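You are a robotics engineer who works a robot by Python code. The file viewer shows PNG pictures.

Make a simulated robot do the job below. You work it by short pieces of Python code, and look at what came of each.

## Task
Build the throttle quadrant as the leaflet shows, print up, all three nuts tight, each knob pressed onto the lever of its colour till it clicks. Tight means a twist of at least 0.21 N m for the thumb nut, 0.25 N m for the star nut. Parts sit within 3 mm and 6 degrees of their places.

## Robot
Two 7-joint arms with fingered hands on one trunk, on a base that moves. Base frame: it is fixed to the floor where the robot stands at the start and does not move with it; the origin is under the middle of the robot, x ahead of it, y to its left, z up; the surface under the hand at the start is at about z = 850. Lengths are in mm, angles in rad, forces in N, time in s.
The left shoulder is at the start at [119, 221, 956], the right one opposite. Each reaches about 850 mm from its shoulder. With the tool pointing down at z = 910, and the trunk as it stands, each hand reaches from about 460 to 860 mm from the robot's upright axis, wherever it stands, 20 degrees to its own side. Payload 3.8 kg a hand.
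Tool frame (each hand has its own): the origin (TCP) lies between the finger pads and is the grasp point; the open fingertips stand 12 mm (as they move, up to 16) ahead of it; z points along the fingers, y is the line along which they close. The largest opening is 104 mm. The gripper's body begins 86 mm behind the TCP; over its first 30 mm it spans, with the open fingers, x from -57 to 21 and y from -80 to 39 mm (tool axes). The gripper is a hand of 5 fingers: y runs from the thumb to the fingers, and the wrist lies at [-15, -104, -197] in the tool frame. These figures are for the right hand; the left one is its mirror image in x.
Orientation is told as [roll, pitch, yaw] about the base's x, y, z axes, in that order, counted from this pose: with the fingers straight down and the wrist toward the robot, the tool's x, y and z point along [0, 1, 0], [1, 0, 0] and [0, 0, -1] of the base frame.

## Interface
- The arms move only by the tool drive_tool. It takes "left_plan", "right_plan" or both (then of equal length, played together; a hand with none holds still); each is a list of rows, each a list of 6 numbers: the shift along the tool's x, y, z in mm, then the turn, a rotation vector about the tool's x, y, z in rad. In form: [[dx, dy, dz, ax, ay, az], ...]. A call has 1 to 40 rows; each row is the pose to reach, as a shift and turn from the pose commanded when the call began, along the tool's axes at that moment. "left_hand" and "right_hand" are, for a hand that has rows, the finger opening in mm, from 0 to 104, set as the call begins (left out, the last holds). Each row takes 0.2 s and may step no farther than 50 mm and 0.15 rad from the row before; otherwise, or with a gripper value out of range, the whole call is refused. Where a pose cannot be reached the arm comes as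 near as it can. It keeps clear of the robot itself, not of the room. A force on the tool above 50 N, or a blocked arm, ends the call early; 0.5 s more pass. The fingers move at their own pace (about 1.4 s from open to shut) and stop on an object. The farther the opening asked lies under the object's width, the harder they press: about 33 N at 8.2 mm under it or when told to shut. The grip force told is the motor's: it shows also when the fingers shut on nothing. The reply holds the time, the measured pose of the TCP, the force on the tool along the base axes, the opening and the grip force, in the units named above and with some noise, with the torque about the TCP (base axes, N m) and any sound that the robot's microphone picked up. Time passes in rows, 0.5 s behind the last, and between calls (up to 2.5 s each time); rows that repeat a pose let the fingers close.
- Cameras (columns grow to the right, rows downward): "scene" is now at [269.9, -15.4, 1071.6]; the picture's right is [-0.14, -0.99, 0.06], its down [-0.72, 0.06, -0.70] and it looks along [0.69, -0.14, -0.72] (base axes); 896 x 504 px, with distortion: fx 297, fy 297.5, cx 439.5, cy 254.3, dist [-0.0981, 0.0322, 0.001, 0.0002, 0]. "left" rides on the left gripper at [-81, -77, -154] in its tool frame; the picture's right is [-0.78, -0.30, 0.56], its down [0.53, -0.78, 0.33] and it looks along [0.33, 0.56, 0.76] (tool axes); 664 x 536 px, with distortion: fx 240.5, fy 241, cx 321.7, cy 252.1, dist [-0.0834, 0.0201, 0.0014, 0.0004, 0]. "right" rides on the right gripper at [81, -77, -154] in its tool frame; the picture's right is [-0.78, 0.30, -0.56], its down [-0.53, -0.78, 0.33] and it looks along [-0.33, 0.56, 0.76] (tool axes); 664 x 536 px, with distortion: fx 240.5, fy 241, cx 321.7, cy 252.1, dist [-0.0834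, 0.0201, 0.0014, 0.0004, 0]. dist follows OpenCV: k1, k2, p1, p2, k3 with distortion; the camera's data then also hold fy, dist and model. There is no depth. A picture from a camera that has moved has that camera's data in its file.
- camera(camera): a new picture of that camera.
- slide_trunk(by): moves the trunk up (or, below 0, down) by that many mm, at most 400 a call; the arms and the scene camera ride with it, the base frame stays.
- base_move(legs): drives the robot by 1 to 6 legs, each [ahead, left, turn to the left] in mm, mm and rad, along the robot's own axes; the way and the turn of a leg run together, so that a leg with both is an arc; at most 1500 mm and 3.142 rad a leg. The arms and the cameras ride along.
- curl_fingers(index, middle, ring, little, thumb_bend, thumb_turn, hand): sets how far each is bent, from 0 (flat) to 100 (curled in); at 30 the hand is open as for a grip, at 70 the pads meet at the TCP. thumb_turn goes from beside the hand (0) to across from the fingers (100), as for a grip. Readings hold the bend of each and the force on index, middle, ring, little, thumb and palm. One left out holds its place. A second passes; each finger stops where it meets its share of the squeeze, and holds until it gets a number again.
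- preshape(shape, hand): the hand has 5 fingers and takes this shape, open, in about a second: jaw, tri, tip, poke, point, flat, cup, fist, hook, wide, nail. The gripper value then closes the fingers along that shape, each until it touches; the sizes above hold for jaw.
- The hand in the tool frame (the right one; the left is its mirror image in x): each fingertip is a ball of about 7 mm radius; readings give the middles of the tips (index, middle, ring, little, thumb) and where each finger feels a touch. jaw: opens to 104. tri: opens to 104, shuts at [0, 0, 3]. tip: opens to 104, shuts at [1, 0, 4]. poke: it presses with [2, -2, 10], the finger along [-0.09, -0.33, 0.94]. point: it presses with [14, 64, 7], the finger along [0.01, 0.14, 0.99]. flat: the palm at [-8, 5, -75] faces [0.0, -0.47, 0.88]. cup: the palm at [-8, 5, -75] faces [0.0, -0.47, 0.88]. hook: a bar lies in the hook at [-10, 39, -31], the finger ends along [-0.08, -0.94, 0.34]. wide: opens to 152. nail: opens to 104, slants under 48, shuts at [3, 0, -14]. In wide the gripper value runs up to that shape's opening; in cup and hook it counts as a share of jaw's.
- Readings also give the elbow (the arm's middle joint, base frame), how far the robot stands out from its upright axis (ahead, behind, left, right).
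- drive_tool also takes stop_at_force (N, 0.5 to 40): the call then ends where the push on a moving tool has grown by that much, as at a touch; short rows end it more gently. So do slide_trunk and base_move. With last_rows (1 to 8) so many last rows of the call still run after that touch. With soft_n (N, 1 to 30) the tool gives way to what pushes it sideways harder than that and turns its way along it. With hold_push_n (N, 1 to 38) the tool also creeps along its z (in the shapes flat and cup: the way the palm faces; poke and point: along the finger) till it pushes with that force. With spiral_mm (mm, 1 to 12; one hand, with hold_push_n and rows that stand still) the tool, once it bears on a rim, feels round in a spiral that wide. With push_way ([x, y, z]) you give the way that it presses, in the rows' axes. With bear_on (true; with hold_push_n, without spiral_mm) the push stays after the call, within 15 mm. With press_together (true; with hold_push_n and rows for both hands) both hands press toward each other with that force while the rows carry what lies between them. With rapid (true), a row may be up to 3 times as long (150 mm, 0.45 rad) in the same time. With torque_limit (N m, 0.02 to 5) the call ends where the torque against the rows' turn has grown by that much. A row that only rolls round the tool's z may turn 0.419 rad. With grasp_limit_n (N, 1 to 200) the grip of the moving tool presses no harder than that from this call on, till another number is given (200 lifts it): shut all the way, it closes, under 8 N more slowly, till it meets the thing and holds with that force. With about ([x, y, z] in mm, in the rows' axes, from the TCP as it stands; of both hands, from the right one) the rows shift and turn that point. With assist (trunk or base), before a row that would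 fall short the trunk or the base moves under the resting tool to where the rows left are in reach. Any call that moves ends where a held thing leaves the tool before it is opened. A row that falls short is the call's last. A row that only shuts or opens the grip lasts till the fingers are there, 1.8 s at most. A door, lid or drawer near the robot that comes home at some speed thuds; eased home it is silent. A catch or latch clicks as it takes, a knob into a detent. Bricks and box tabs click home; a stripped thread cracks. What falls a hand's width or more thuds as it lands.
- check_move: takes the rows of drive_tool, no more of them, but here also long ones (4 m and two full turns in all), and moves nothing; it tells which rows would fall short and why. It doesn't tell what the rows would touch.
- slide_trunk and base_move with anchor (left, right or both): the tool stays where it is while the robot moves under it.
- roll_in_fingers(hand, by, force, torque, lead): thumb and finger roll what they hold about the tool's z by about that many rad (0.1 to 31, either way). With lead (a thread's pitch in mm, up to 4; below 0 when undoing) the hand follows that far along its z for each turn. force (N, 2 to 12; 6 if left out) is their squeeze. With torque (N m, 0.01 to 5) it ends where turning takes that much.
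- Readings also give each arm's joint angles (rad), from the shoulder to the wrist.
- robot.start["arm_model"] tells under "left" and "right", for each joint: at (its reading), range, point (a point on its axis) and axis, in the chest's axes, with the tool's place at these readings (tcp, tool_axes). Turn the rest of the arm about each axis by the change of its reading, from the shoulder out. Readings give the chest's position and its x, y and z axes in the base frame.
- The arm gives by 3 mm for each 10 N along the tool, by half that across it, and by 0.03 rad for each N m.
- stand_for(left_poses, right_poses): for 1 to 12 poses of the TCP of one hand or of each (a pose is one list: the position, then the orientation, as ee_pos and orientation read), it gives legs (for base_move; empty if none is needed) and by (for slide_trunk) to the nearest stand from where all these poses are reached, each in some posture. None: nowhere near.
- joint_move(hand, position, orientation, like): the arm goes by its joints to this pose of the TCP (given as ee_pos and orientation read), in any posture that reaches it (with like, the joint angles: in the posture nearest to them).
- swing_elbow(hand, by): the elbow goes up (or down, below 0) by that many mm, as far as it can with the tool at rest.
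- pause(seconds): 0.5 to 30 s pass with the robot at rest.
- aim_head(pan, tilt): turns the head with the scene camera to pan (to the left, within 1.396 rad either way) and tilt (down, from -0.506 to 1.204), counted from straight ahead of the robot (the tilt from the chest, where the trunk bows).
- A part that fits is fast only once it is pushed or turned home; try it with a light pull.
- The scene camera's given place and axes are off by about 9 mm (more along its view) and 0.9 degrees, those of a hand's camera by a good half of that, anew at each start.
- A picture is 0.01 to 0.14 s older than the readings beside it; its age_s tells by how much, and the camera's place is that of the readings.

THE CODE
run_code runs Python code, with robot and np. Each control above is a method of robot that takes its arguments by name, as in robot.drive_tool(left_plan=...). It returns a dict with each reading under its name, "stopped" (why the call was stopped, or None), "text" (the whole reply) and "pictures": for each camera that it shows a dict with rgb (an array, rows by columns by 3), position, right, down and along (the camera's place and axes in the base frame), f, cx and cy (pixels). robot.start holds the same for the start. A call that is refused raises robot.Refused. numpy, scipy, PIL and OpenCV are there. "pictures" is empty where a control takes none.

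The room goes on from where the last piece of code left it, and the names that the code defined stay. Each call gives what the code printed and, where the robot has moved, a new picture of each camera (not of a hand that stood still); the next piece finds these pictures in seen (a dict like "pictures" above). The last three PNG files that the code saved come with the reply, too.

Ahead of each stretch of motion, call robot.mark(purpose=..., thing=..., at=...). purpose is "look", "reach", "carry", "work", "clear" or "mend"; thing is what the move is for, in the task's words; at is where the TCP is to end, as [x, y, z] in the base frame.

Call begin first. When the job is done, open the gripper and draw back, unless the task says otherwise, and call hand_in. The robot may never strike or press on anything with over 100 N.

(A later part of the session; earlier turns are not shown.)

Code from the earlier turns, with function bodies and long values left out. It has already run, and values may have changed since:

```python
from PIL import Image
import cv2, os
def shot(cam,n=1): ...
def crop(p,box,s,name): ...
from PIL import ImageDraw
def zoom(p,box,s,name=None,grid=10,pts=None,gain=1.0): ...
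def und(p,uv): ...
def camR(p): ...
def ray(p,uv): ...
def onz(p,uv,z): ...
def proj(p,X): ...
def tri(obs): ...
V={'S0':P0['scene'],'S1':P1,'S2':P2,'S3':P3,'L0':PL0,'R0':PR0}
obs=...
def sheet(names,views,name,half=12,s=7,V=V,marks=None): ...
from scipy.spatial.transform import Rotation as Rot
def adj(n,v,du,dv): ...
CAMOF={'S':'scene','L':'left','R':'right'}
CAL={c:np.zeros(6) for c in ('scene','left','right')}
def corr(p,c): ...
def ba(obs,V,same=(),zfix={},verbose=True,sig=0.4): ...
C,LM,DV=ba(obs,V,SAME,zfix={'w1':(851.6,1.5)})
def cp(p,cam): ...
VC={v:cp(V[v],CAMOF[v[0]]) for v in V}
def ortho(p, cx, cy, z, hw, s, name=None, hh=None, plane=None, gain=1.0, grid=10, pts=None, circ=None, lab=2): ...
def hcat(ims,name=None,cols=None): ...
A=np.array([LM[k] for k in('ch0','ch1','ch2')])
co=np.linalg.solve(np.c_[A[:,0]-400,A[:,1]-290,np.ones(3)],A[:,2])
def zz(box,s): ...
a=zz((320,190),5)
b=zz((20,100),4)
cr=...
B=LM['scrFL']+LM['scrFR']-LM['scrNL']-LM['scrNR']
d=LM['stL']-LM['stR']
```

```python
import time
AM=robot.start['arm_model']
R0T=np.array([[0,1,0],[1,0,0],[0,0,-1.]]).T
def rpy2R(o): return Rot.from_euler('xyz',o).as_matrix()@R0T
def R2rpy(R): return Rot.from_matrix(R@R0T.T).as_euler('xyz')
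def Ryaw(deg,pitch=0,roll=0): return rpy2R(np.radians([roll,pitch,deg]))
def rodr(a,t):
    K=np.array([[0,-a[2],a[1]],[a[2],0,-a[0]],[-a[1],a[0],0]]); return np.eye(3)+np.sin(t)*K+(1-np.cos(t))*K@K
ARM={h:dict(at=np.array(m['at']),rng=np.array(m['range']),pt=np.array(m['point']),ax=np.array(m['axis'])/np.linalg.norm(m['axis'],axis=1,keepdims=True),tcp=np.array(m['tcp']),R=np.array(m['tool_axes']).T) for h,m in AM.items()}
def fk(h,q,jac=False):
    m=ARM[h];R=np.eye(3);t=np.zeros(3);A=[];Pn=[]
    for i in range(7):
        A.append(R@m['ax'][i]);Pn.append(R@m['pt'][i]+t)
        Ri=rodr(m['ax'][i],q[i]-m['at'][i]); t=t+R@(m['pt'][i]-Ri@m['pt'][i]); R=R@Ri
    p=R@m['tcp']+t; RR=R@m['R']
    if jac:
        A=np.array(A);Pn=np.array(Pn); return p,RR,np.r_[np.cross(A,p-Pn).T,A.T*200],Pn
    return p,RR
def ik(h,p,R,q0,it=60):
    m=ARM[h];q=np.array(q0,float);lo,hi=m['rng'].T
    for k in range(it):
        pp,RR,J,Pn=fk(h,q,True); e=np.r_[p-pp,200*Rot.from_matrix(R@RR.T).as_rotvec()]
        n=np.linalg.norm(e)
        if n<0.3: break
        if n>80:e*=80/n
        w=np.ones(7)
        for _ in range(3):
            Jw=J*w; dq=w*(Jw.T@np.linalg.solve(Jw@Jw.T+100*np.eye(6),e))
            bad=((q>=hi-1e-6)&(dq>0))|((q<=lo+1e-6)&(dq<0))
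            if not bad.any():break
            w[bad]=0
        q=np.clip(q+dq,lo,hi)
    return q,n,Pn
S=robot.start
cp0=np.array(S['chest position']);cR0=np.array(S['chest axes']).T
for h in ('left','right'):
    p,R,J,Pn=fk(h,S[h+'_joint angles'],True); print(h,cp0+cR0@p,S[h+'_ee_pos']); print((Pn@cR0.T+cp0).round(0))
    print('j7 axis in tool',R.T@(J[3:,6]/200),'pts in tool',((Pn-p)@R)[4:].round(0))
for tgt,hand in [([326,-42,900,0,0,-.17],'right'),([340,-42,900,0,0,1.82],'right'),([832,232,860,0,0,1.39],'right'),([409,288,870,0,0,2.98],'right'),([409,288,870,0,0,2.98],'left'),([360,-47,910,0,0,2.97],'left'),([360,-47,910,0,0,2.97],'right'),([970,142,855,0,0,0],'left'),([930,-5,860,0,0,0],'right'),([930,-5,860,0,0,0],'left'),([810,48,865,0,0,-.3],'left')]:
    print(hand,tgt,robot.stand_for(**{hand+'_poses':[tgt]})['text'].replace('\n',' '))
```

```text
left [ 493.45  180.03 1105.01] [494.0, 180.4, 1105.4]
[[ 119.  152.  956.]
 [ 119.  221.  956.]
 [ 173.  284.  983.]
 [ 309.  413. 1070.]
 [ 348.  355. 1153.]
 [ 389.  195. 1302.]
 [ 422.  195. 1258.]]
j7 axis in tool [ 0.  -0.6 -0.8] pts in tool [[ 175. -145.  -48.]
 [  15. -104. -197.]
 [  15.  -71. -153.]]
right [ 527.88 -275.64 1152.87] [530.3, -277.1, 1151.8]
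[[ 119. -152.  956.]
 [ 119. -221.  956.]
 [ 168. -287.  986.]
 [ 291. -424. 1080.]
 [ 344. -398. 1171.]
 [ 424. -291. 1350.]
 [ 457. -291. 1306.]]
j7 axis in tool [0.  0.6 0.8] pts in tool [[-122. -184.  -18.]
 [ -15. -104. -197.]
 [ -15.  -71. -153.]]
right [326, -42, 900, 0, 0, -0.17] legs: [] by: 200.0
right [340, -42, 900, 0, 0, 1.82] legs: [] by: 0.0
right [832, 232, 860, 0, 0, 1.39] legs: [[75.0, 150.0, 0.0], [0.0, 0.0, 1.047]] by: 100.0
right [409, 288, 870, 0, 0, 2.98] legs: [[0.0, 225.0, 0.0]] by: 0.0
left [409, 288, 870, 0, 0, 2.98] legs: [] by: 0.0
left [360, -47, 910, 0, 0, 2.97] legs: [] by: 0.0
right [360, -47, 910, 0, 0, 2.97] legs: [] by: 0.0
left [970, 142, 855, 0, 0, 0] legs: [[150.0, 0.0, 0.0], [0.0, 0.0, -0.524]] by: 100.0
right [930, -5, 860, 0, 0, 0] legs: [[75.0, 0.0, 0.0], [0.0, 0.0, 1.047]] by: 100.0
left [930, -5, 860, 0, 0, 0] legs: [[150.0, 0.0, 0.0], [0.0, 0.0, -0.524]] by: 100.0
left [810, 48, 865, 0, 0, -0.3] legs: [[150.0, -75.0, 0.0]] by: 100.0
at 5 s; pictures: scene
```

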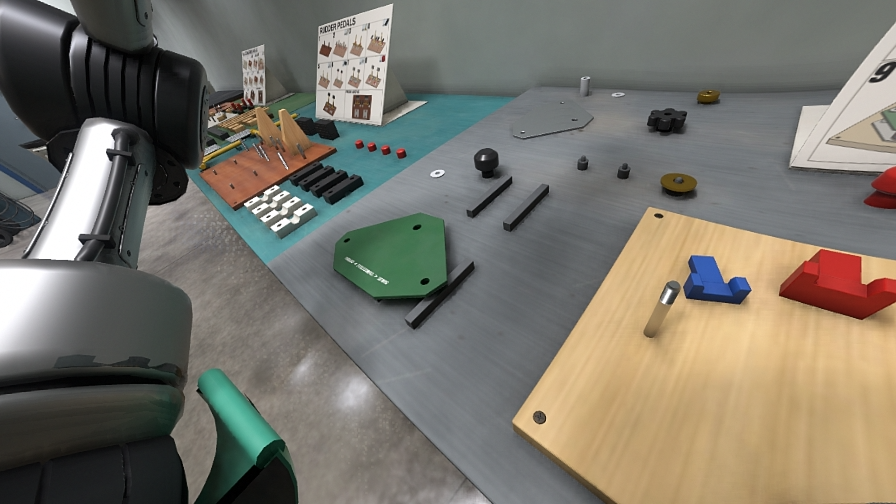

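```python
rng=np.random.default_rng(0)
def margin(h,q):
    lo,hi=ARM[h]['rng'].T; return np.minimum(q-lo,hi-q)
# analytic-ish: sample swivel by random seeds, keep best limit margin
def bestik(h,p_sh,R,n=6,seeds=None,bow=0.2):
    # p_sh: TCP relative to shoulder centre (robot axes)
    cR=rodr(np.array([0,1.,0]),bow); sh=ARM[h]['pt'][1]
    p=sh+cR.T@p_sh; Rc=cR.T@R; best=None
    lo,hi=ARM[h]['rng'].T
    S_=list(seeds or [])+[ARM[h]['at']]+[np.clip(ARM[h]['at']+rng.normal(0,1,7)*[.6,.5,.8,.4,1.2,.6,1.5],lo,hi) for _ in range(n)]
    for s in S_:
        q,e,Pn=ik(h,p,Rc,s,40)
        if e<1: return q,(Pn[3]-sh)@cR.T
    return None
t0=time.time()
for dz in (-150,-250,-350,-450):
    print('TCP below shoulder',dz)
    for (dx,dy) in [(250,0),(250,180),(350,180),(450,180),(450,0),(550,0),(650,0),(700,0)]:
        s='';seeds=[]
        for yaw in range(-120,211,15):
            r=bestik('right',np.array([dx,dy,dz]),Ryaw(yaw),n=3,seeds=seeds)
            s+='#' if r else '.'
            if r: seeds=[r[0]]
        print(f'  {dx:4d},{dy:4d}',s[:8],s[8],s[9:14],s[14],s[15:20],s[20],s[21:])
print(time.time()-t0)
```

```text
TCP below shoulder -150
   250,   0 ###..... . ..... # ##### # ##
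   250, 180 #######. . ....# # ##### # ##
   350, 180 ######## # ####. # ###.# # ##
   450, 180 ######## # ###.. . .#### # ##
   450,   0 ######## # ##... . .#### # ##
   550,   0 ######## # #.### # ##... . ..
   650,   0 ...##### # #.... . ..... . ..
   700,   0 .....### # ..... . ..... . ..
TCP below shoulder -250
   250,   0 ###..... . ..... # ##### # ##
   250, 180 #######. . ....# # ##### # ##
   350, 180 ######## # ##### # ##### # ##
   450, 180 ######## # ##### # ##### # ##
   450,   0 ######## # ##... . ##### # ##
   550,   0 ######## # ##.## # ##... . ..
   650,   0 ...##### # ####. . ..... . ..
   700,   0 .....### # ##... . ..... . ..
TCP below shoulder -350
   250,   0 #####... . ..### # #..## # ##
   250, 180 ######## # ##### # ##### # ##
   350, 180 ######## # ####. # ##### # ##
   450, 180 ######## # ###.. # ##### # ##
   450,   0 ######## # ##### # ##### # ##
   550,   0 ######## # ##..# # #.... . ..
   650,   0 ....#### # #.... . ..... . ..
   700,   0 ......## # ..... . ..... . ..
TCP below shoulder -450
   250,   0 ######.. . ##### # ##### # ##
   250, 180 ######## # ...## # .#### # ##
   350, 180 ######## # ##### # ##### # ##
   450, 180 ######## # ####. . ####. . ..
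   450,   0 ######## # ##.## # ##### # ##
   550,   0 ..###### # #.... . ..... . ..
   650,   0 .....### # ..... . ..... . ..
   700,   0 ........ . ..... . ..... . ..
50.71364092826843
at 5 s; pictures: none, as the robot has not moved
```

```python
def sp1(w,u,v):
    u=u-w*(w@u);v=v-w*(w@v); return np.arctan2(w@np.cross(u,v),u@v)
def sp2(w1,w2,u,v):
    c=w1@w2; al=(c*(w2@u)-w1@v)/(c*c-1); be=(c*(w1@v)-w2@u)/(c*c-1); x=np.cross(w1,w2)
    g2=(u@u-al*al-be*be-2*al*be*c)/(x@x)
    if g2<-1e-3: return []
    g=np.sqrt(max(g2,0)); out=[]
    for s in (g,-g):
        z=al*w1+be*w2+s*x; out.append((sp1(w1,z,v),sp1(w2,u,z)))
    return out
def dec3(a1,a2,a3,R):
    out=[]
    for t1,t2 in sp2(a1,a2,a3,R@a3):
        R3=(rodr(a1,t1)@rodr(a2,t2)).T@R; out.append((t1,t2,sp1(a3,a2,R3@a2)))
    return out
def wrapin(q,lo,hi):
    q=(q-lo)%(2*np.pi)+lo
    return q,np.all(q<=hi)
PSI=np.radians(np.arange(-180,180,6))
def allik(h,p,R,psis=PSI):
    # chest frame; returns list (psi_idx,q,elbow)
    m=ARM[h];Sx=m['pt'][1];W0=m['pt'][5];E0=m['pt'][3];ax=m['ax'];lo,hi=m['rng'].T
    Rt=R@m['R'].T; W=p+Rt@(W0-m['tcp']); d=np.linalg.norm(W-Sx)
    w=ax[3];u=W0-E0;v=Sx-E0;up=u-w*(w@u);vp=v-w*(w@v);dp2=d*d-(w@(u-v))**2
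    c=(up@up+vp@vp-dp2)/(2*np.linalg.norm(up)*np.linalg.norm(vp))
    if abs(c)>1: return []
    t0=sp1(w,u,v); out=[]
    for t4 in (t0+np.arccos(c),t0-np.arccos(c)):
        q4,ok=wrapin(m['at'][3]+t4,lo[3],hi[3])
        if not ok: continue
        R4=rodr(w,t4);W1=E0+R4@u; n1=(W1-Sx)/np.linalg.norm(W1-Sx); e1=(E0-Sx)-n1*(n1@(E0-Sx));e1/=np.linalg.norm(e1)
        n2=(W-Sx)/d; z=np.array([0,0,1.]); e2=z-n2*(n2@z); e2/=np.linalg.norm(e2)
        F1=np.c_[n1,e1,np.cross(n1,e1)]
        for k,ps in enumerate(psis):
            e=rodr(n2,ps*(1 if h=='right' else -1))@e2; Rs=np.c_[n2,e,np.cross(n2,e)]@F1.T
            for s in dec3(ax[0],ax[1],ax[2],Rs):
                qa,ok=wrapin(m['at'][:3]+s,lo[:3],hi[:3])
                if not ok: continue
                for s2 in dec3(ax[4],ax[5],ax[6],(Rs@R4).T@Rt):
                    qb,ok=wrapin(m['at'][4:]+s2,lo[4:],hi[4:])
                    if ok: out.append((ps,np.r_[qa,q4,qb],Sx+Rs@(E0-Sx)))
    return out
def chest_of(bx,by,hd,cx,cz,bow):
    Rz=rodr(np.array([0,0,1.]),np.radians(hd)); return np.array([bx,by,0])+Rz@np.array([cx,0,cz]),Rz@rodr(np.array([0,1.,0]),bow)
def sols(h,p,R,ch):
    return [(ps,q,ch[0]+ch[1]@E) for ps,q,E in allik(h,ch[1].T@(np.array(p,float)-ch[0]),ch[1].T@R)]
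def show(h,p,R,ch):
    L=sols(h,p,R,ch); s=[]
    for sg in (1,-1):
        M=[x for x in L if np.sign(x[1][5])==sg and x[2][2]>930]
        if M:
            b=max(M,key=lambda x:margin(h,x[1]).min()); s.append(f"j6{'+' if sg>0 else '-'} psi {np.degrees(min(x[0] for x in M)):4.0f}..{np.degrees(max(x[0] for x in M)):4.0f} best{np.degrees(b[0]):4.0f} m{margin(h,b[1]).min():.2f} q{np.round(b[1],1)} ez{b[2][2]:.0f}")
    return ' | '.join(s)
print(show('right',S['right_ee_pos'],Ryaw(0),(cp0,cR0)))
ch=chest_of(-150,-30,0,30,1171,0.1)
for yaw in range(-105,196,15): print(yaw,show('right',[360,-45,930],Ryaw(yaw),ch))
def uv_(X): X=np.asarray(X); a=np.radians(-9.55); return np.stack([X[...,0]*np.cos(a)+X[...,1]*np.sin(a),-X[...,0]*np.sin(a)+X[...,1]*np.cos(a)],-1)
print('far edge L0',uv_(onz(VC['L0'],[(275,175),(330,137),(395,92)],851)))
print('far edge R0',uv_(onz(VC['R0'],[(113,0),(175,62),(235,118)],851)))
print('near edge',uv_(onz(VC['L0'],[(304,496)],851)),uv_(onz(VC['S3'],[(268,263),(493,503)],851)))
print({k:uv_(v).round(0) for k,v in LM.items()})
```

```text
j6+ psi   72.. 132 best 108 m0.31 q[-0.1  2.2  1.3  1.5 -1.3  1.7 -2.6] ez1134 | j6- psi   72.. 132 best 108 m0.31 q[-0.1  2.2  1.3  1.5  1.8 -1.7  0.5] ez1134
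-105 j6+ psi   18..  66 best  42 m0.25 q[ 2.  -0.1 -2.2  1.2 -1.1  1.8 -0.3] ez1250 | j6- psi   18..  66 best  30 m0.18 q[ 2.1 -0.2 -2.4  1.2  2.2 -1.7  2.8] ez1270
-90 j6+ psi   18..  72 best  42 m0.30 q[ 2.1 -0.1 -2.2  1.3 -1.2  1.7 -0.4] ez1264 | j6- psi   18..  72 best  42 m0.27 q[ 2.1 -0.1 -2.2  1.3  1.9 -1.7  2.7] ez1264
-75 j6+ psi   12..  78 best  48 m0.35 q[ 2.1 -0.  -2.1  1.5 -1.4  1.7 -0.5] ez1263 | j6- psi   12..  78 best  48 m0.35 q[ 2.1 -0.  -2.1  1.5  1.7 -1.7  2.6] ez1263
-60 j6+ psi   12..  84 best  48 m0.43 q[ 2.1  0.  -2.1  1.6 -1.5  1.6 -0.7] ez1274 | j6- psi   12..  84 best  48 m0.43 q[ 2.1  0.  -2.1  1.6  1.6 -1.6  2.5] ez1274
-45 j6+ psi    6..  96 best  54 m0.49 q[ 2.1  0.2 -2.1  1.7 -1.7  1.5 -0.8] ez1265 | j6- psi    6..  96 best  54 m0.49 q[ 2.1  0.2 -2.1  1.7  1.4 -1.5  2.3] ez1265
-30 j6+ psi   12.. 114 best  60 m0.54 q[ 2.   0.3 -2.   1.8 -1.9  1.5 -1. ] ez1251 | j6- psi   12.. 114 best  60 m0.54 q[ 2.   0.3 -2.   1.8  1.2 -1.5  2.1] ez1251
-15 j6+ psi   12.. 126 best  66 m0.58 q[ 1.9  0.4 -2.   1.9 -2.1  1.4 -1.2] ez1234 | j6- psi   12.. 150 best  66 m0.58 q[ 1.9  0.4 -2.   1.9  1.1 -1.4  1.9] ez1234
0 j6+ psi   18.. 132 best  66 m0.52 q[ 2.   0.5 -2.   2.  -2.1  1.2 -1.5] ez1237 | j6- psi   18.. 150 best  66 m0.52 q[ 2.   0.5 -2.   2.   1.  -1.2  1.7] ez1237
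15 j6+ psi   24.. 144 best  66 m0.50 q[ 2.   0.6 -2.   2.  -2.1  1.  -1.7] ez1239 | j6- psi   24.. 150 best  66 m0.50 q[ 2.   0.6 -2.   2.   1.  -1.   1.4] ez1239
30 j6+ psi   30.. 150 best  72 m0.52 q[ 1.9  0.7 -1.9  2.  -2.1  0.9 -2.1] ez1216 | j6- psi   30.. 150 best  72 m0.52 q[ 1.9  0.7 -1.9  2.   1.1 -0.9  1.1] ez1216
45 j6+ psi   36.. 138 best  72 m0.50 q[ 1.9  0.7 -2.   1.9 -1.9  0.7 -2.5] ez1216 | j6- psi   36.. 156 best  72 m0.57 q[ 1.9  0.7 -2.   1.9  1.3 -0.7  0.6] ez1216
60 j6+ psi   36.. 162 best 162 m0.22 q[ 0.6  0.1 -0.4  1.9 -2.5  1.7  2.8] ez930 | j6- psi   36.. 162 best  78 m0.65 q[ 1.8  0.7 -1.8  1.9  1.5 -0.7  0.1] ez1192
75 j6+ psi -180.. 174 best  60 m0.38 q[ 2.1  0.6 -2.2  1.8 -0.9  0.6  2.6] ez1254 | j6- psi -180.. 174 best  84 m0.75 q[ 1.7  0.7 -1.7  1.8  1.8 -0.8 -0.3] ez1167
90 j6+ psi -180.. 174 best  78 m0.65 q[ 1.8  0.6 -1.8  1.6 -1.   0.9  2.3] ez1187 | j6- psi -180.. 174 best  90 m0.88 q[ 1.6  0.7 -1.6  1.6  1.9 -1.  -0.7] ez1145
105 j6+ psi   36.. 168 best  84 m0.88 q[ 1.7  0.6 -1.7  1.5 -1.   1.1  2.1] ez1164 | j6- psi   48.. 168 best  90 m0.81 q[ 1.6  0.6 -1.6  1.5  2.  -1.2 -1. ] ez1145
120 j6+ psi   36.. 156 best  78 m0.77 q[ 1.7  0.5 -1.8  1.3 -0.8  1.2  1.7] ez1180 | j6- psi   54.. 156 best  90 m0.68 q[ 1.6  0.5 -1.6  1.3  2.1 -1.3 -1.3] ez1145
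135 j6+ psi   30.. 144 best  72 m0.63 q[ 1.8  0.3 -1.9  1.2 -0.7  1.4  1.5] ez1191 | j6- psi   48.. 144 best  84 m0.55 q[ 1.7  0.4 -1.7  1.2  2.2 -1.5 -1.6] ez1160
150 j6+ psi   30.. 126 best  60 m0.49 q[ 1.9  0.2 -2.1  1.1 -0.5  1.5  1.2] ez1210 | j6- psi   48.. 126 best  72 m0.44 q[ 1.8  0.2 -1.9  1.1  2.4 -1.6 -1.9] ez1185
165 j6+ psi   30.. 114 best  54 m0.36 q[ 1.9  0.1 -2.2  0.9 -0.5  1.6  0.9] ez1212 | j6- psi   42.. 114 best  60 m0.33 q[ 1.8  0.1 -2.1  0.9  2.5 -1.7 -2.2] ez1202
180 j6+ psi   30..  96 best  48 m0.25 q[ 1.9 -0.  -2.2  0.8 -0.5  1.8  0.7] ez1213 | j6- psi   36..  96 best  48 m0.25 q[ 1.9 -0.  -2.2  0.8  2.6 -1.8 -2.5] ez1213
195 j6+ psi   30..  78 best  42 m0.18 q[ 1.9 -0.1 -2.3  0.8 -0.6  1.8  0.4] ez1216 | j6- psi   30..  78 best  42 m0.18 q[ 1.9 -0.1 -2.3  0.8  2.6 -1.8 -2.7] ez1216
far edge L0 [[988.22 500.86]
 [984.07 296.33]
 [986.12 102.23]]
far edge R0 [[975.47 482.68]
 [970.62 310.52]
 [973.59 125.15]]
near edge [239.36 512.24] [[241.69 509.76]
 [238.03 123.03]]
{'scrFL': array([532., 125.]), 'scrFR': array([ 531., -100.]), 'scrNL': array([293., 125.]), 'scrNR': array([ 293., -100.]), 'w1': array([524., 440.]), 'w2': array([933., 301.]), 'sp2': array([923., 368.]), 'sp1': array([ 631., -238.]), 'tn2': array([918., 150.]), 'tn1': array([ 649., -305.]), 'star': array([790., 182.]), 'gh0': array([779., 325.]), 'gh1': array([860., 388.]), 'gh2': array([700., 387.]), 'ch0': array([396., 353.]), 'ch1': array([334., 273.]), 'ch2': array([334., 431.]), 'stC': array([329.,  13.]), 'stL': array([391.,  92.]), 'stR': array([391., -67.]), 'redH': array([ 431., -178.]), 'bluH': array([ 364., -178.]), 'blkH': array([ 293., -179.]), 'd1': array([ 504., -173.]), 'd2': array([ 504., -241.]), 'd3': array([ 504., -310.]), 'd4': array([ 504., -378.]), 'gold':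 array([615., 125.])}
at 5 s; pictures: none, as the robot has not moved
```

```python
ST={}
def upd(r,verbose=True,hands=('left','right')):
    for k,v in r.items():
        if k not in('pictures','text'): ST[k]=v
    if verbose:
        print('t',r.get('t'),'stopped',r.get('stopped'))
        for h in hands:
            print(' ',h,np.array(r[h+'_ee_pos']),np.degrees(r[h+'_orientation']).round(1),'F',r[h+'_ft_force'],'T',r[h+'_wrist_torque'],'w',r[h+'_gripper_width'],'g',r[h+'_grip_force'],'ff',r[h+'_finger forces'],'q',np.round(r[h+'_joint angles'],2))
        known=('t:','left_','right_','trunk travel','robot x','stands out','chest ','head pan')
        for l in r['text'].split('\n'):
            if not l.startswith(known): print('  >>',l)
    return r
robot.mark(purpose="reach",thing="grey base plate",at=[530,-277,1152])
r=upd(robot.slide_trunk(by=170,anchor='both'))
print([ (k,r[k]) for k in ('chest position','chest axes','stands out','trunk travel left (down, up)','robot x, y, heading')])
robot.mark(purpose="look",thing="room between robot and table",at=[530,-277,1152])
r=upd(robot.aim_head(pan=0.3,tilt=1.1),False)
P4=shot('scene',3); print(P4['position'],P4['along'])
crop(P4,(0,0,896,504),2,'a.png')
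```

```text
t 7.9 stopped None
  left [ 492.9  178.6 1105.1] [0.  0.2 0. ] F [-0.4, -0.5, 0.1] T [-0.02, 0.0, -0.02] w 103.7 g 0.0 ff [0.0, 0.1, 0.0, 0.1, 0.0, 0.0] q [ 1.85  1.02 -1.3   2.06  1.28 -1.55  1.  ]
  right [ 527.  -275.6 1150.8] [ 0.1  0.1 -0.1] F [-0.2, 0.1, -1.0] T [-0.01, 0.03, 0.01] w 103.7 g 0.1 ff [0.0, 0.1, 0.0, 0.0, 0.0, 0.1] q [ 1.9   1.12 -1.26  1.82 -1.77  1.53 -2.47]
[('chest position', [6.0, -0.2, 1165.3]), ('chest axes', [[0.992, 0.0, -0.1263], [0.0, 1.0, 0.0], [0.1263, 0.0, 0.992]]), ('stands out', [604.0, 326.0, 526.0, 544.0]), ('trunk travel left (down, up)', [-234.0, 222.0]), ('robot x, y, heading', [1.4, 0.4, 0.007])]
[ 115.3   20.3 1254.1] [ 0.32  0.13 -0.94]
at 9 s; pictures: scene, a.png
```

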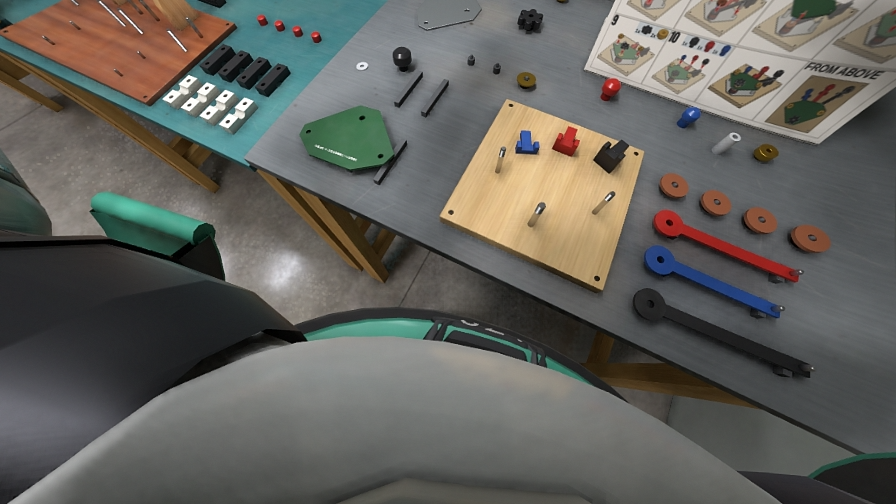

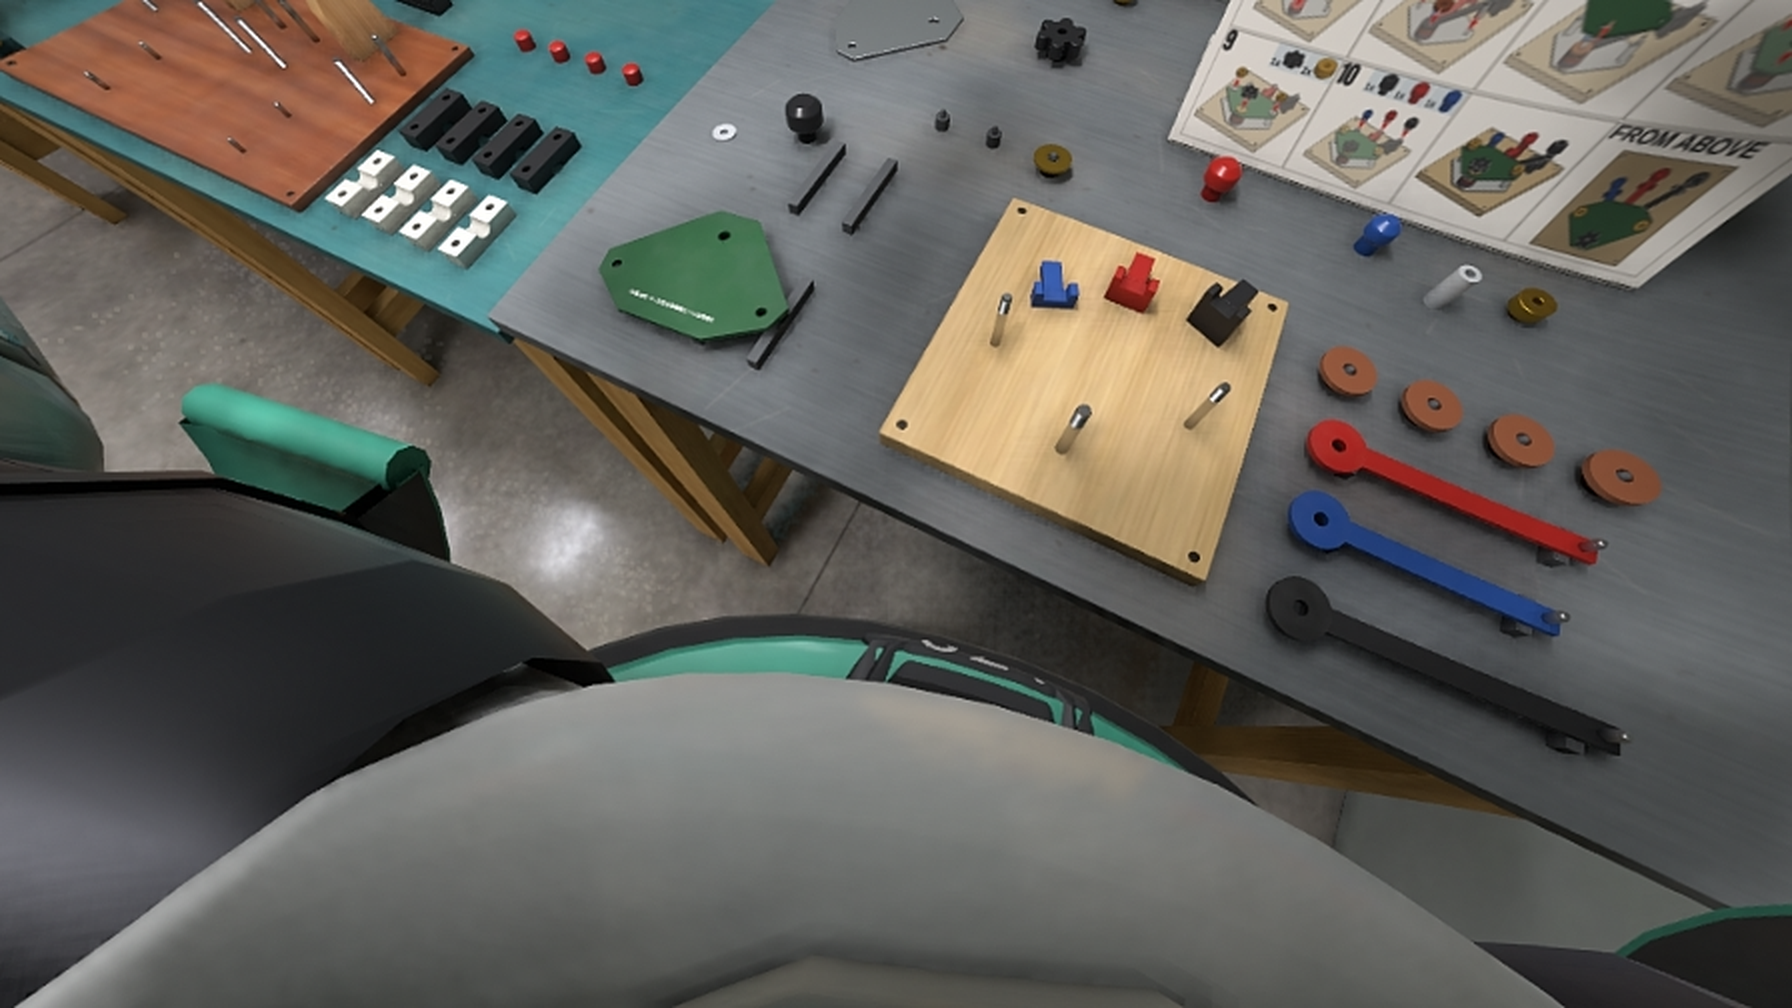

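```python
V['S4']=P4; VC['S4']=cp(P4,'scene')
p=VC['S4']
print('left foot',uv_(onz(p,[(383,283),(362,270)],0)),'right',uv_(onz(p,[(585,366),(560,364)],0)))
print('left leg upper', [uv_(onz(p,[(290,185)],z)).round(0) for z in (600,700,800)])
front=[(300,325),(340,313),(400,307),(460,315),(520,330),(580,365),(625,400)]
for z in (1100,1000,850,600,400,250): print(z,onz(p,front,z)[:,:2].round(0).tolist())
fr2=[(275,500),(330,470),(400,434),(450,448),(465,490)]
for z in (900,850,600,400,250): print('S2',z,onz(VC['S2'],fr2,z)[:,:2].round(0).tolist())
zoom(p,(260,270,680,430),3,'a.png',gain=1.5)
zoom(VC['S2'],(250,380,560,504),4,'b.png',gain=1.6)
PL1=shot('left',3);PR1=shot('right',3)
hcat([Image.fromarray(PL1['rgb']),Image.fromarray(PR1['rgb'])],'c.png')
```

```text
left foot [[267.19 431.7 ]
 [275.44 547.34]] right [[ 335.22 -474.93]
 [ 297.75 -379.2 ]]
left leg upper [array([307., 612.]), array([276., 525.]), array([246., 438.])]
1100 [[103.0, 101.0], [116.0, 82.0], [129.0, 52.0], [135.0, 20.0], [136.0, -13.0], [128.0, -46.0], [118.0, -72.0]]
1000 [[98.0, 152.0], [119.0, 121.0], [141.0, 72.0], [150.0, 20.0], [153.0, -33.0], [139.0, -88.0], [122.0, -129.0]]
850 [[91.0, 228.0], [125.0, 180.0], [158.0, 102.0], [173.0, 20.0], [177.0, -63.0], [156.0, -150.0], [129.0, -215.0]]
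600 [[80.0, 355.0], [134.0, 278.0], [188.0, 153.0], [211.0, 20.0], [218.0, -114.0], [183.0, -254.0], [141.0, -358.0]]
400 [[71.0, 457.0], [141.0, 356.0], [211.0, 193.0], [242.0, 20.0], [251.0, -155.0], [206.0, -337.0], [150.0, -473.0]]
250 [[64.0, 533.0], [146.0, 415.0], [229.0, 223.0], [264.0, 20.0], [275.0, -185.0], [222.0, -400.0], [157.0, -559.0]]
S2 900 [[235.0, -36.0], [230.0, -59.0], [222.0, -93.0], [201.0, -109.0], [183.0, -103.0]]
S2 850 [[236.0, -29.0], [230.0, -58.0], [220.0, -102.0], [193.0, -123.0], [169.0, -115.0]]
S2 600 [[245.0, 9.0], [232.0, -54.0], [210.0, -149.0], [150.0, -194.0], [99.0, -177.0]]
S2 400 [[252.0, 38.0], [233.0, -51.0], [202.0, -187.0], [117.0, -251.0], [43.0, -227.0]]
S2 250 [[257.0, 61.0], [234.0, -49.0], [195.0, -215.0], [91.0, -294.0], [2.0, -265.0]]
at 9 s; pictures: a.png, b.png, c.png
```

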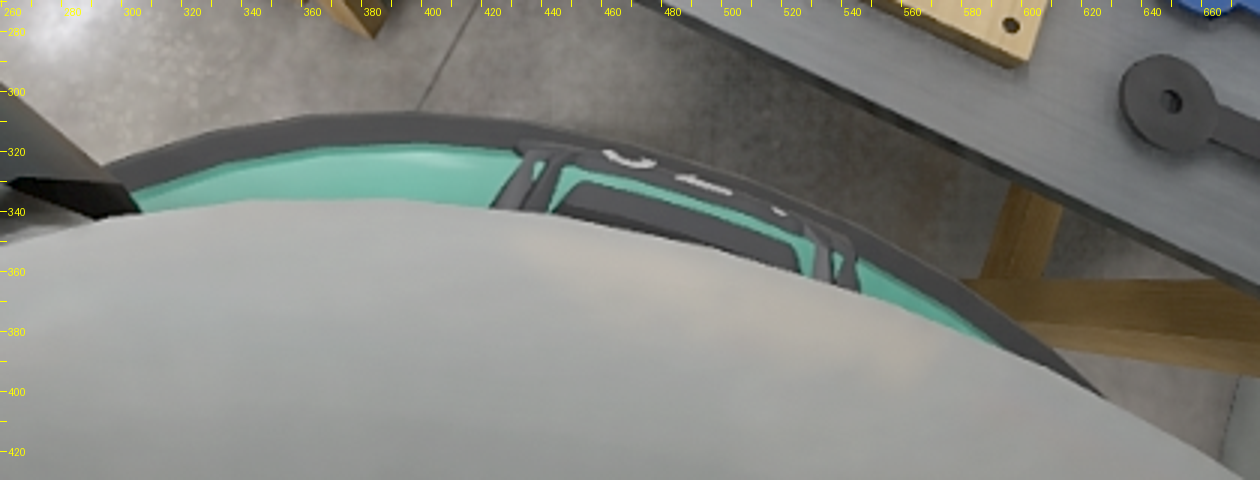

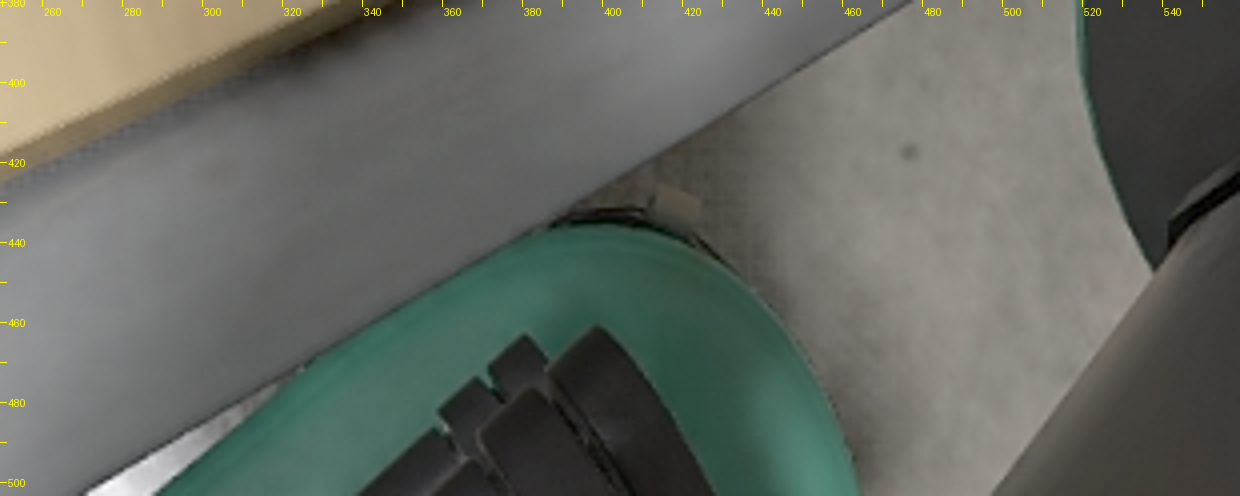

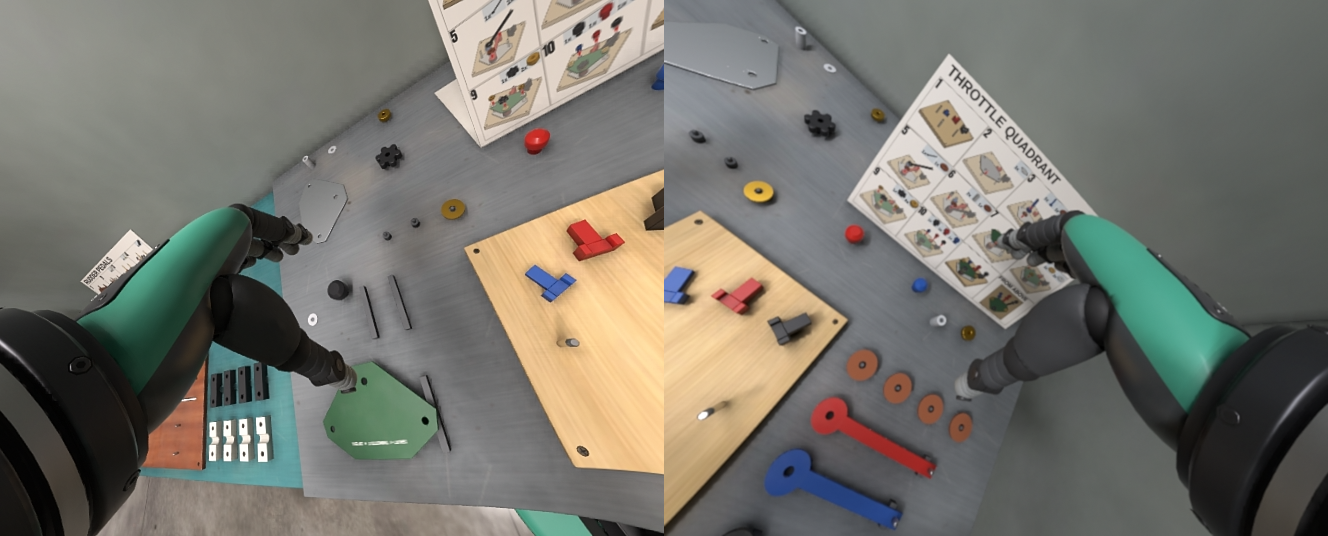

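```python
def xy_(u,v): a=np.radians(-9.55); return np.array([u*np.cos(a)-v*np.sin(a),u*np.sin(a)+v*np.cos(a)])
for nm,o in {'leafTL':[('S1',(356.5,124.3)),('R0',(284.7,53.7))],'leafBL':[('S1',(342,295.5)),('R0',(183,199.7)),('L0',(481.3,146.7))],'leafBR':[('S1',(562.5,303)),('R0',(341.5,328.5)),('S2',(443,71.5))],
  'redK':[('S0',(475.7,155.5)),('S1',(380.3,303)),('R0',(190.3,233)),('L0',(537.3,139))],'bluK':[('S0',(572.5,164.5)),('S1',(471.5,305.5)),('R0',(256,284.3)),('S2',(337.5,70.5))],'blkK':[('S0',(165.5,174)),('S3',(486,158.5)),('L0',(338,289.5))]}.items():
    X,res=tri([(VC[v],uv) for v,uv in o]); LM[nm]=X; print(nm,X.round(1),uv_(X).round(0),np.abs(res).max())
print('right wall/floor',uv_(onz(VC['S4'],[(672,400),(667,430)],0)))
ch=lambda u,v,hd:chest_of(*xy_(u,v),hd,6,1165.3,0.1266)
for st in [(70,170,45),(50,170,45),(70,150,35),(70,120,45),(50,150,50)]:
    print(st,xy_(*st[:2]).round(0))
    for z in (860,950): print('   ',show('right',[832,232,z],Ryaw(80),ch(*st)))
for st in [(-150,0,-9.5),(-120,-30,0),(-100,0,0)]:
    print('H',st)
    for nm,p,yaw in [('plate',[361,-48,930],-9.5),('disc1',[468,-254,865],-9.5),('disc4',[434,-456,865],-9.5),('stC',[326,-42,930],20),('blkpick',[250,-285,865],-9.5),('bluplace',[385,-27,880],104.5)]: print('   ',nm,show('right',p,Ryaw(yaw),ch(*st)))
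```

```text
leafTL [ 854.1 -105.1 1116.3] [860.  38.] 0.1
leafBL [703.9 -82.8 855.7] [708.  35.] 0.3
leafBR [ 640.9 -502.6  854.3] [ 715. -389.] 0.6
redK [ 645.2 -132.2  875.1] [658. -23.] 0.5
bluK [ 625.8 -277.8  873.4] [ 663. -170.] 0.7
blkK [603.9 260.4 878.3] [552. 357.] 0.5
right wall/floor [[ 365.98 -838.06]
 [ 251.34 -845.53]]
(70, 170, 45) [ 97. 156.]
    j6+ psi -180.. 174 best  84 m0.81 q[ 1.5  1.2 -1.7  1.1 -1.   0.9  2.2] ez1136 | j6- psi -180.. 174 best 102 m0.99 q[ 1.1  1.1 -1.   1.1  1.8 -1.  -0.9] ez1094
    j6+ psi -180.. 174 best  90 m0.68 q[ 1.8  1.2 -1.7  1.2 -1.1  1.   2.3] ez1165 | j6- psi -180.. 174 best  96 m0.89 q[ 1.6  1.2 -1.5  1.2  2.  -1.1 -0.8] ez1150
(50, 170, 45) [ 78. 159.]
    j6+ psi -180.. 174 best  84 m0.90 q[ 1.5  1.1 -1.7  0.9 -0.9  0.9  2.1] ez1132 | j6- psi -180.. 174 best 102 m0.91 q[ 1.2  1.1 -1.1  0.9  1.9 -1.  -1. ] ez1097
    j6+ psi -180.. 174 best  90 m0.76 q[ 1.7  1.2 -1.7  1.  -1.   1.1  2.2] ez1163 | j6- psi -180.. 174 best  96 m0.85 q[ 1.6  1.2 -1.5  1.   2.  -1.1 -0.9] ez1150
(70, 150, 35) [ 94. 136.]
    j6+ psi -180.. 174 best  78 m0.72 q[ 1.6  0.7 -1.8  0.8 -0.8  0.9  2.1] ez1134 | j6- psi -180.. 174 best  90 m0.72 q[ 1.5  0.8 -1.5  0.8  2.1 -1.  -1. ] ez1116
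    j6+ psi -180.. 174 best  84 m0.76 q[ 1.8  0.8 -1.8  0.9 -0.9  1.   2.2] ez1169 | j6- psi -180.. 174 best  96 m0.82 q[ 1.6  0.8 -1.5  0.9  2.  -1.1 -0.9] ez1148
(70, 120, 45) [ 89. 107.]
    j6+ psi -180.. 174 best  84 m0.79 q[ 1.5  1.  -1.7  0.9 -1.   0.9  2.2] ez1131 | j6- psi -180.. 174 best  96 m0.91 q[ 1.4  1.  -1.3  0.9  1.9 -1.  -0.9] ez1108
    j6+ psi -180.. 174 best  84 m0.69 q[ 1.8  1.1 -1.8  1.  -1.   1.   2.3] ez1175 | j6- psi -180.. 174 best  96 m0.91 q[ 1.6  1.1 -1.5  1.   2.  -1.1 -0.8] ez1149
(50, 150, 50) [ 74. 140.]
    j6+ psi -180.. 174 best  84 m0.87 q[ 1.5  1.2 -1.6  1.  -0.9  0.9  2.1] ez1134 | j6- psi -180.. 174 best 102 m0.96 q[ 1.1  1.2 -1.   1.   1.9 -1.  -0.9] ez1097
    j6+ psi -180.. 174 best  90 m0.73 q[ 1.8  1.3 -1.7  1.1 -1.   1.1  2.3] ez1165 | j6- psi -180.. 174 best 102 m0.86 q[ 1.4  1.3 -1.2  1.1  1.9 -1.1 -0.8] ez1138
H (-150, 0, -9.5)
    plate j6+ psi   18.. 132 best  72 m0.68 q[ 1.9  0.4 -1.8  1.8 -2.1  1.3 -1.6] ez1201 | j6- psi   18.. 156 best  72 m0.68 q[ 1.9  0.4 -1.8  1.8  1.  -1.3  1.6] ez1201
    disc1 j6+ psi -156.. 150 best  78 m0.72 q[ 1.7  0.7 -1.8  1.4 -2.1  0.9 -2.1] ez1150 | j6- psi -180.. 174 best  90 m0.99 q[ 1.5  0.7 -1.6  1.4  0.9 -1.   0.9] ez1114
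    disc4 j6+ psi -138.. 174 best  66 m0.27 q[ 1.9  0.9 -2.2  1.2 -1.5  0.6 -2.7] ez1182 | j6- psi -180.. 174 best  96 m1.17 q[ 1.4  1.  -1.4  1.2  1.2 -0.8  0.3] ez1105
    stC j6+ psi   24.. 150 best  66 m0.53 q[ 2.   0.5 -2.   2.  -2.   0.9 -2. ] ez1232 | j6- psi   24.. 150 best  66 m0.53 q[ 2.   0.5 -2.   2.   1.1 -0.9  1.2] ez1232
    blkpick j6+ psi   36.. 138 best  48 m0.22 q[-0.6  2.3  0.2  2.3 -2.5  0.7 -1.3] ez1295 | j6- psi   36.. 138 best  48 m0.22 q[-0.6  2.3  0.2  2.3  0.7 -0.7  1.8] ez1295
    bluplace j6+ psi -180.. 174 best  90 m0.62 q[ 1.5  0.2 -1.6  1.  -1.   1.3  1.8] ez1117 | j6- psi -180.. 174 best  90 m0.62 q[ 1.5  0.2 -1.6  1.   2.1 -1.3 -1.4] ez1117
H (-120, -30, 0)
    plate j6+ psi   18.. 126 best  66 m0.50 q[ 2.   0.5 -2.   2.  -2.1  1.3 -1.3] ez1232 | j6- psi   18.. 144 best  66 m0.50 q[ 2.   0.5 -2.   2.   1.  -1.3  1.8] ez1232
    disc1 j6+ psi -150.. 144 best  78 m0.64 q[ 1.8  0.9 -1.9  1.7 -2.2  1.  -1.9] ez1161 | j6- psi -150.. 150 best  84 m0.80 q[ 1.6  1.  -1.7  1.7  0.9 -1.   1.2] ez1140
    disc4 j6+ psi -132.. 144 best  84 m0.50 q[ 1.6  1.3 -1.8  1.6 -2.   0.7 -2.5] ez1149 | j6- psi -156.. 162 best  90 m0.91 q[ 1.3  1.3 -1.4  1.6  1.1 -0.8  0.6] ez1128
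    stC j6+ psi   30.. 144 best  60 m0.34 q[ 2.2  0.6 -2.2  2.2 -2.1  0.9 -1.7] ez1264 | j6- psi   30.. 144 best  60 m0.34 q[ 2.2  0.6 -2.2  2.2  1.  -0.9  1.4] ez1264
    blkpick 
    bluplace j6+ psi -180.. 174 best  90 m0.87 q[ 1.5  0.5 -1.6  1.3 -1.1  1.1  2. ] ez1118 | j6- psi -180.. 174 best  90 m0.82 q[ 1.5  0.5 -1.6  1.3  2.  -1.1 -1.1] ez1118
H (-100, 0, 0)
    plate j6+ psi   24.. 132 best  60 m0.37 q[ 2.2  0.6 -2.1  2.1 -2.1  1.2 -1.3] ez1262 | j6- psi   24.. 144 best  60 m0.37 q[ 2.2  0.6 -2.1  2.1  1.1 -1.2  1.9] ez1262
    disc1 j6+ psi   36.. 144 best  78 m0.59 q[ 1.8  1.  -2.   1.8 -2.2  0.9 -1.9] ez1166 | j6- psi   36.. 144 best  84 m0.70 q[ 1.6  1.1 -1.8  1.8  0.9 -1.   1.2] ez1143
    disc4 j6+ psi -132.. 138 best  60 m0.56 q[-0.6  2.   0.2  1.6 -1.8  0.4 -2.4] ez1229 | j6- psi -150.. 156 best  90 m0.87 q[ 1.1  1.4 -1.2  1.6  1.2 -0.8  0.5] ez1130
    stC j6+ psi   36.. 138 best  54 m0.22 q[ 2.4  0.7 -2.3  2.3 -2.1  0.8 -1.6] ez1294 | j6- psi   36.. 138 best  54 m0.22 q[ 2.4  0.7 -2.3  2.3  1.  -0.8  1.5] ez1294
    blkpick 
    bluplace j6+ psi   42.. 174 best  90 m0.89 q[ 1.5  0.6 -1.6  1.5 -1.1  1.1  2. ] ez1119 | j6- psi   48.. 174 best  90 m0.84 q[ 1.5  0.6 -1.6  1.5  2.  -1.1 -1.1] ez1119
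at 9 s; pictures: none, as the robot has not moved
```

```python
def sim_joint(h,q0,q1,ch,n=11):
    P=[]
    for s in np.linspace(0,1,n):
        p,R,J,Pn=fk(h,q0+(q1-q0)*s,True); P.append((ch[0]+ch[1]@p,ch[0]+ch[1]@Pn[3],ch[0]+ch[1]@Pn[5]))
    a,b=P[0][0],P[-1][0]
    for p,e,w in P:
        t=np.clip((p-a)@(b-a)/((b-a)@(b-a)),0,1); print('  tcp',p.round(0),'u',uv_(p).round(0),'dev',np.linalg.norm(p-a-t*(b-a)).round(0),'elbow',e.round(0),'wrist',w.round(0))
def pick_sol(h,p,R,ch,sg=-1,psi=None):
    M=[x for x in sols(h,p,R,ch) if np.sign(x[1][5])==sg and x[2][2]>930]
    if psi is None: return max(M,key=lambda x:margin(h,x[1]).min())[1]
    return max([x for x in M if abs(np.degrees(x[0])-psi)<3.1],key=lambda x:margin(h,x[1]).min())[1]
c1=ch(50,165,45)
q0=np.array(ST['right_joint angles'])
for z,psi in ((1000,90),(1000,60),(1080,72)):
    q1=pick_sol('right',[815,232,z],Ryaw(80),c1,psi=psi); print(z,q1); sim_joint('right',q0,q1,c1)
cl=ch(-150,0,-9.5)
for yaw in range(-195,106,30): print(yaw,show('left',[360,-45,930],Ryaw(yaw),cl))
```

```text
1000 [ 1.96  1.2  -1.84  1.13  2.11 -1.11 -0.8 ]
  tcp [ 645.  332. 1153.] u [581. 435.] dev 0.0 elbow [ 546.  -43. 1200.] wrist [ 581.  248. 1350.]
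  tcp [ 588.  387. 1164.] u [515. 479.] dev 80.0 elbow [ 546.  -45. 1199.] wrist [ 609.  247. 1337.]
  tcp [ 559.  427. 1220.] u [480. 514.] dev 144.0 elbow [ 546.  -47. 1198.] wrist [ 636.  244. 1323.]
  tcp [ 583.  447. 1297.] u [501. 538.] dev 194.0 elbow [ 545.  -48. 1197.] wrist [ 663.  239. 1308.]
  tcp [ 664.  443. 1356.] u [581. 547.] dev 232.0 elbow [ 545.  -50. 1196.] wrist [ 689.  230. 1292.]
  tcp [ 776.  413. 1367.] u [697. 536.] dev 264.0 elbow [ 545.  -52. 1195.] wrist [ 713.  219. 1276.]
  tcp [ 882.  364. 1317.] u [810. 506.] dev 286.0 elbow [ 544.  -54. 1193.] wrist [ 736.  205. 1259.]
  tcp [ 945.  310. 1222.] u [880. 462.] dev 257.0 elbow [ 544.  -56. 1192.] wrist [ 758.  189. 1243.]
  tcp [ 947.  265. 1115.] u [890. 418.] dev 178.0 elbow [ 543.  -58. 1191.] wrist [ 778.  171. 1227.]
  tcp [ 895.  239. 1032.] u [843. 384.] dev 86.0 elbow [ 543.  -60. 1189.] wrist [ 796.  150. 1212.]
  tcp [ 815.  232. 1000.] u [765. 364.] dev 0.0 elbow [ 542.  -63. 1188.] wrist [ 812.  127. 1197.]
1000 [-0.69  2.14  0.42  1.13  2.69 -0.93 -1.02]
  tcp [ 645.  332. 1153.] u [581. 435.] dev 0.0 elbow [ 546.  -43. 1200.] wrist [ 581.  248. 1350.]
  tcp [ 604.  356. 1138.] u [536. 451.] dev 49.0 elbow [ 541.  -70. 1167.] wrist [ 643.  212. 1305.]
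  tcp [ 614.  359. 1184.] u [546. 456.] dev 51.0 elbow [ 528.  -99. 1149.] wrist [ 692.  164. 1260.]
  tcp [ 689.  329. 1243.] u [625. 439.] dev 100.0 elbow [ 512. -127. 1145.] wrist [ 727.  110. 1225.]
  tcp [ 800.  263. 1277.] u [746. 392.] dev 202.0 elbow [ 497. -149. 1156.] wrist [ 749.   58. 1205.]
  tcp [ 904.  174. 1273.] u [863. 322.] dev 281.0 elbow [ 487. -161. 1178.] wrist [ 763.   17. 1202.]
  tcp [ 972.   94. 1236.] u [943. 254.] dev 316.0 elbow [ 483. -161. 1206.] wrist [ 774.   -6. 1211.]
  tcp [ 995.   53. 1177.] u [973. 217.] dev 310.0 elbow [ 488. -147. 1233.] wrist [ 784.   -4. 1224.]
  tcp [ 974.   68. 1106.] u [950. 229.] dev 252.0 elbow [ 499. -120. 1254.] wrist [ 796.   22. 1232.]
  tcp [ 912.  135. 1040.] u [877. 285.] dev 143.0 elbow [ 516.  -83. 1263.] wrist [ 806.   68. 1225.]
  tcp [ 815.  232. 1000.] u [765. 364.] dev 0.0 elbow [ 534.  -40. 1256.] wrist [ 812.  127. 1197.]
1080 [-0.66  2.12  0.64  1.04  2.49 -1.13 -0.88]
  tcp [ 645.  332. 1153.] u [581. 435.] dev 0.0 elbow [ 546.  -43. 1200.] wrist [ 581.  248. 1350.]
  tcp [ 611.  359. 1152.] u [543. 456.] dev 43.0 elbow [ 541.  -69. 1168.] wrist [ 644.  208. 1313.]
  tcp [ 631.  360. 1208.] u [562. 460.] dev 63.0 elbow [ 529.  -99. 1150.] wrist [ 694.  157. 1276.]
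  tcp [ 712.  321. 1277.] u [649. 435.] dev 141.0 elbow [ 513. -126. 1147.] wrist [ 729.  100. 1249.]
  tcp [ 822.  240. 1322.] u [771. 373.] dev 228.0 elbow [ 498. -148. 1157.] wrist [ 752.   46. 1237.]
  tcp [ 920.  140. 1328.] u [884. 291.] dev 284.0 elbow [ 487. -161. 1179.] wrist [ 765.    4. 1242.]
  tcp [ 982.   57. 1299.] u [959. 219.] dev 326.0 elbow [ 483. -161. 1207.] wrist [ 774.  -17. 1259.]
  tcp [1001.   22. 1245.] u [984. 188.] dev 326.0 elbow [ 486. -148. 1234.] wrist [ 783.  -13. 1280.]
  tcp [ 980.   50. 1178.] u [958. 212.] dev 265.0 elbow [ 497. -122. 1256.] wrist [ 793.   16. 1296.]
  tcp [ 917.  130. 1116.] u [882. 280.] dev 148.0 elbow [ 513.  -86. 1267.] wrist [ 804.   65. 1297.]
  tcp [ 815.  232. 1080.] u [765. 364.] dev 0.0 elbow [ 530.  -44. 1262.] wrist [ 812.  127. 1277.]
-195 j6+ psi   30..  66 best  36 m0.08 q[ 1.9 -0.2 -2.4  0.5 -0.4  1.9  0.5] ez1181 | j6- psi   30..  66 best  36 m0.08 q[ 1.9 -0.2 -2.4  0.5  2.7 -1.9 -2.7] ez1181
-165 j6+ psi   30.. 120 best  54 m0.34 q[ 1.9  0.  -2.1  0.8 -0.5  1.7  1. ] ez1195 | j6- psi   42.. 120 best  66 m0.30 q[ 1.8  0.1 -2.   0.8  2.5 -1.7 -2.1] ez1178
-135 j6+ psi   30.. 150 best  72 m0.67 q[ 1.8  0.3 -1.9  1.1 -0.7  1.3  1.6] ez1184 | j6- psi   54.. 150 best  84 m0.59 q[ 1.7  0.4 -1.7  1.1  2.3 -1.4 -1.5] ez1156
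-105 j6+ psi -180.. 174 best  84 m0.81 q[ 1.7  0.6 -1.7  1.4 -1.   1.   2.2] ez1160 | j6- psi -180.. 174 best  90 m0.86 q[ 1.6  0.6 -1.6  1.4  2.  -1.1 -0.9] ez1141
-75 j6+ psi -180.. 174 best 162 m0.30 q[ 0.8  0.1 -0.4  1.7 -2.4  1.7  2.7] ez941 | j6- psi -180.. 174 best  84 m0.80 q[ 1.7  0.7 -1.7  1.7  1.7 -0.8 -0.1] ez1162
-45 j6+ psi   30.. 150 best  72 m0.63 q[ 1.9  0.6 -1.9  1.9 -1.9  0.8 -2.3] ez1208 | j6- psi   30.. 156 best  72 m0.63 q[ 1.9  0.6 -1.9  1.9  1.2 -0.8  0.8] ez1208
-15 j6+ psi   24.. 138 best  72 m0.61 q[ 1.9  0.5 -1.9  1.9 -2.1  1.2 -1.7] ez1206 | j6- psi   24.. 150 best  72 m0.61 q[ 1.9  0.5 -1.9  1.9  1.  -1.2  1.5] ez1206
15 j6+ psi   12.. 162 best  60 m0.56 q[ 2.   0.3 -2.   1.8 -1.9  1.4 -1.2] ez1243 | j6- psi   12.. 162 best  60 m0.56 q[ 2.   0.3 -2.   1.8  1.2 -1.4  2. ] ez1243
45 j6+ psi   12..  90 best  48 m0.44 q[ 2.1  0.1 -2.1  1.5 -1.6  1.5 -0.8] ez1264 | j6- psi   12..  90 best  48 m0.44 q[ 2.1  0.1 -2.1  1.5  1.5 -1.5  2.3] ez1264
75 j6+ psi   18..  72 best  42 m0.29 q[ 2.1 -0.1 -2.2  1.2 -1.3  1.7 -0.5] ez1252 | j6- psi   18..  72 best  42 m0.29 q[ 2.1 -0.1 -2.2  1.2  1.9 -1.7  2.6] ez1252
105 j6+ psi   24..  60 best  36 m0.17 q[ 2.  -0.2 -2.3  0.9 -0.9  1.8 -0.3] ez1227 | j6- psi   24..  60 best  36 m0.15 q[ 2.  -0.2 -2.3  0.9  2.2 -1.8  2.8] ez1227
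at 9 s; pictures: none, as the robot has not moved
```

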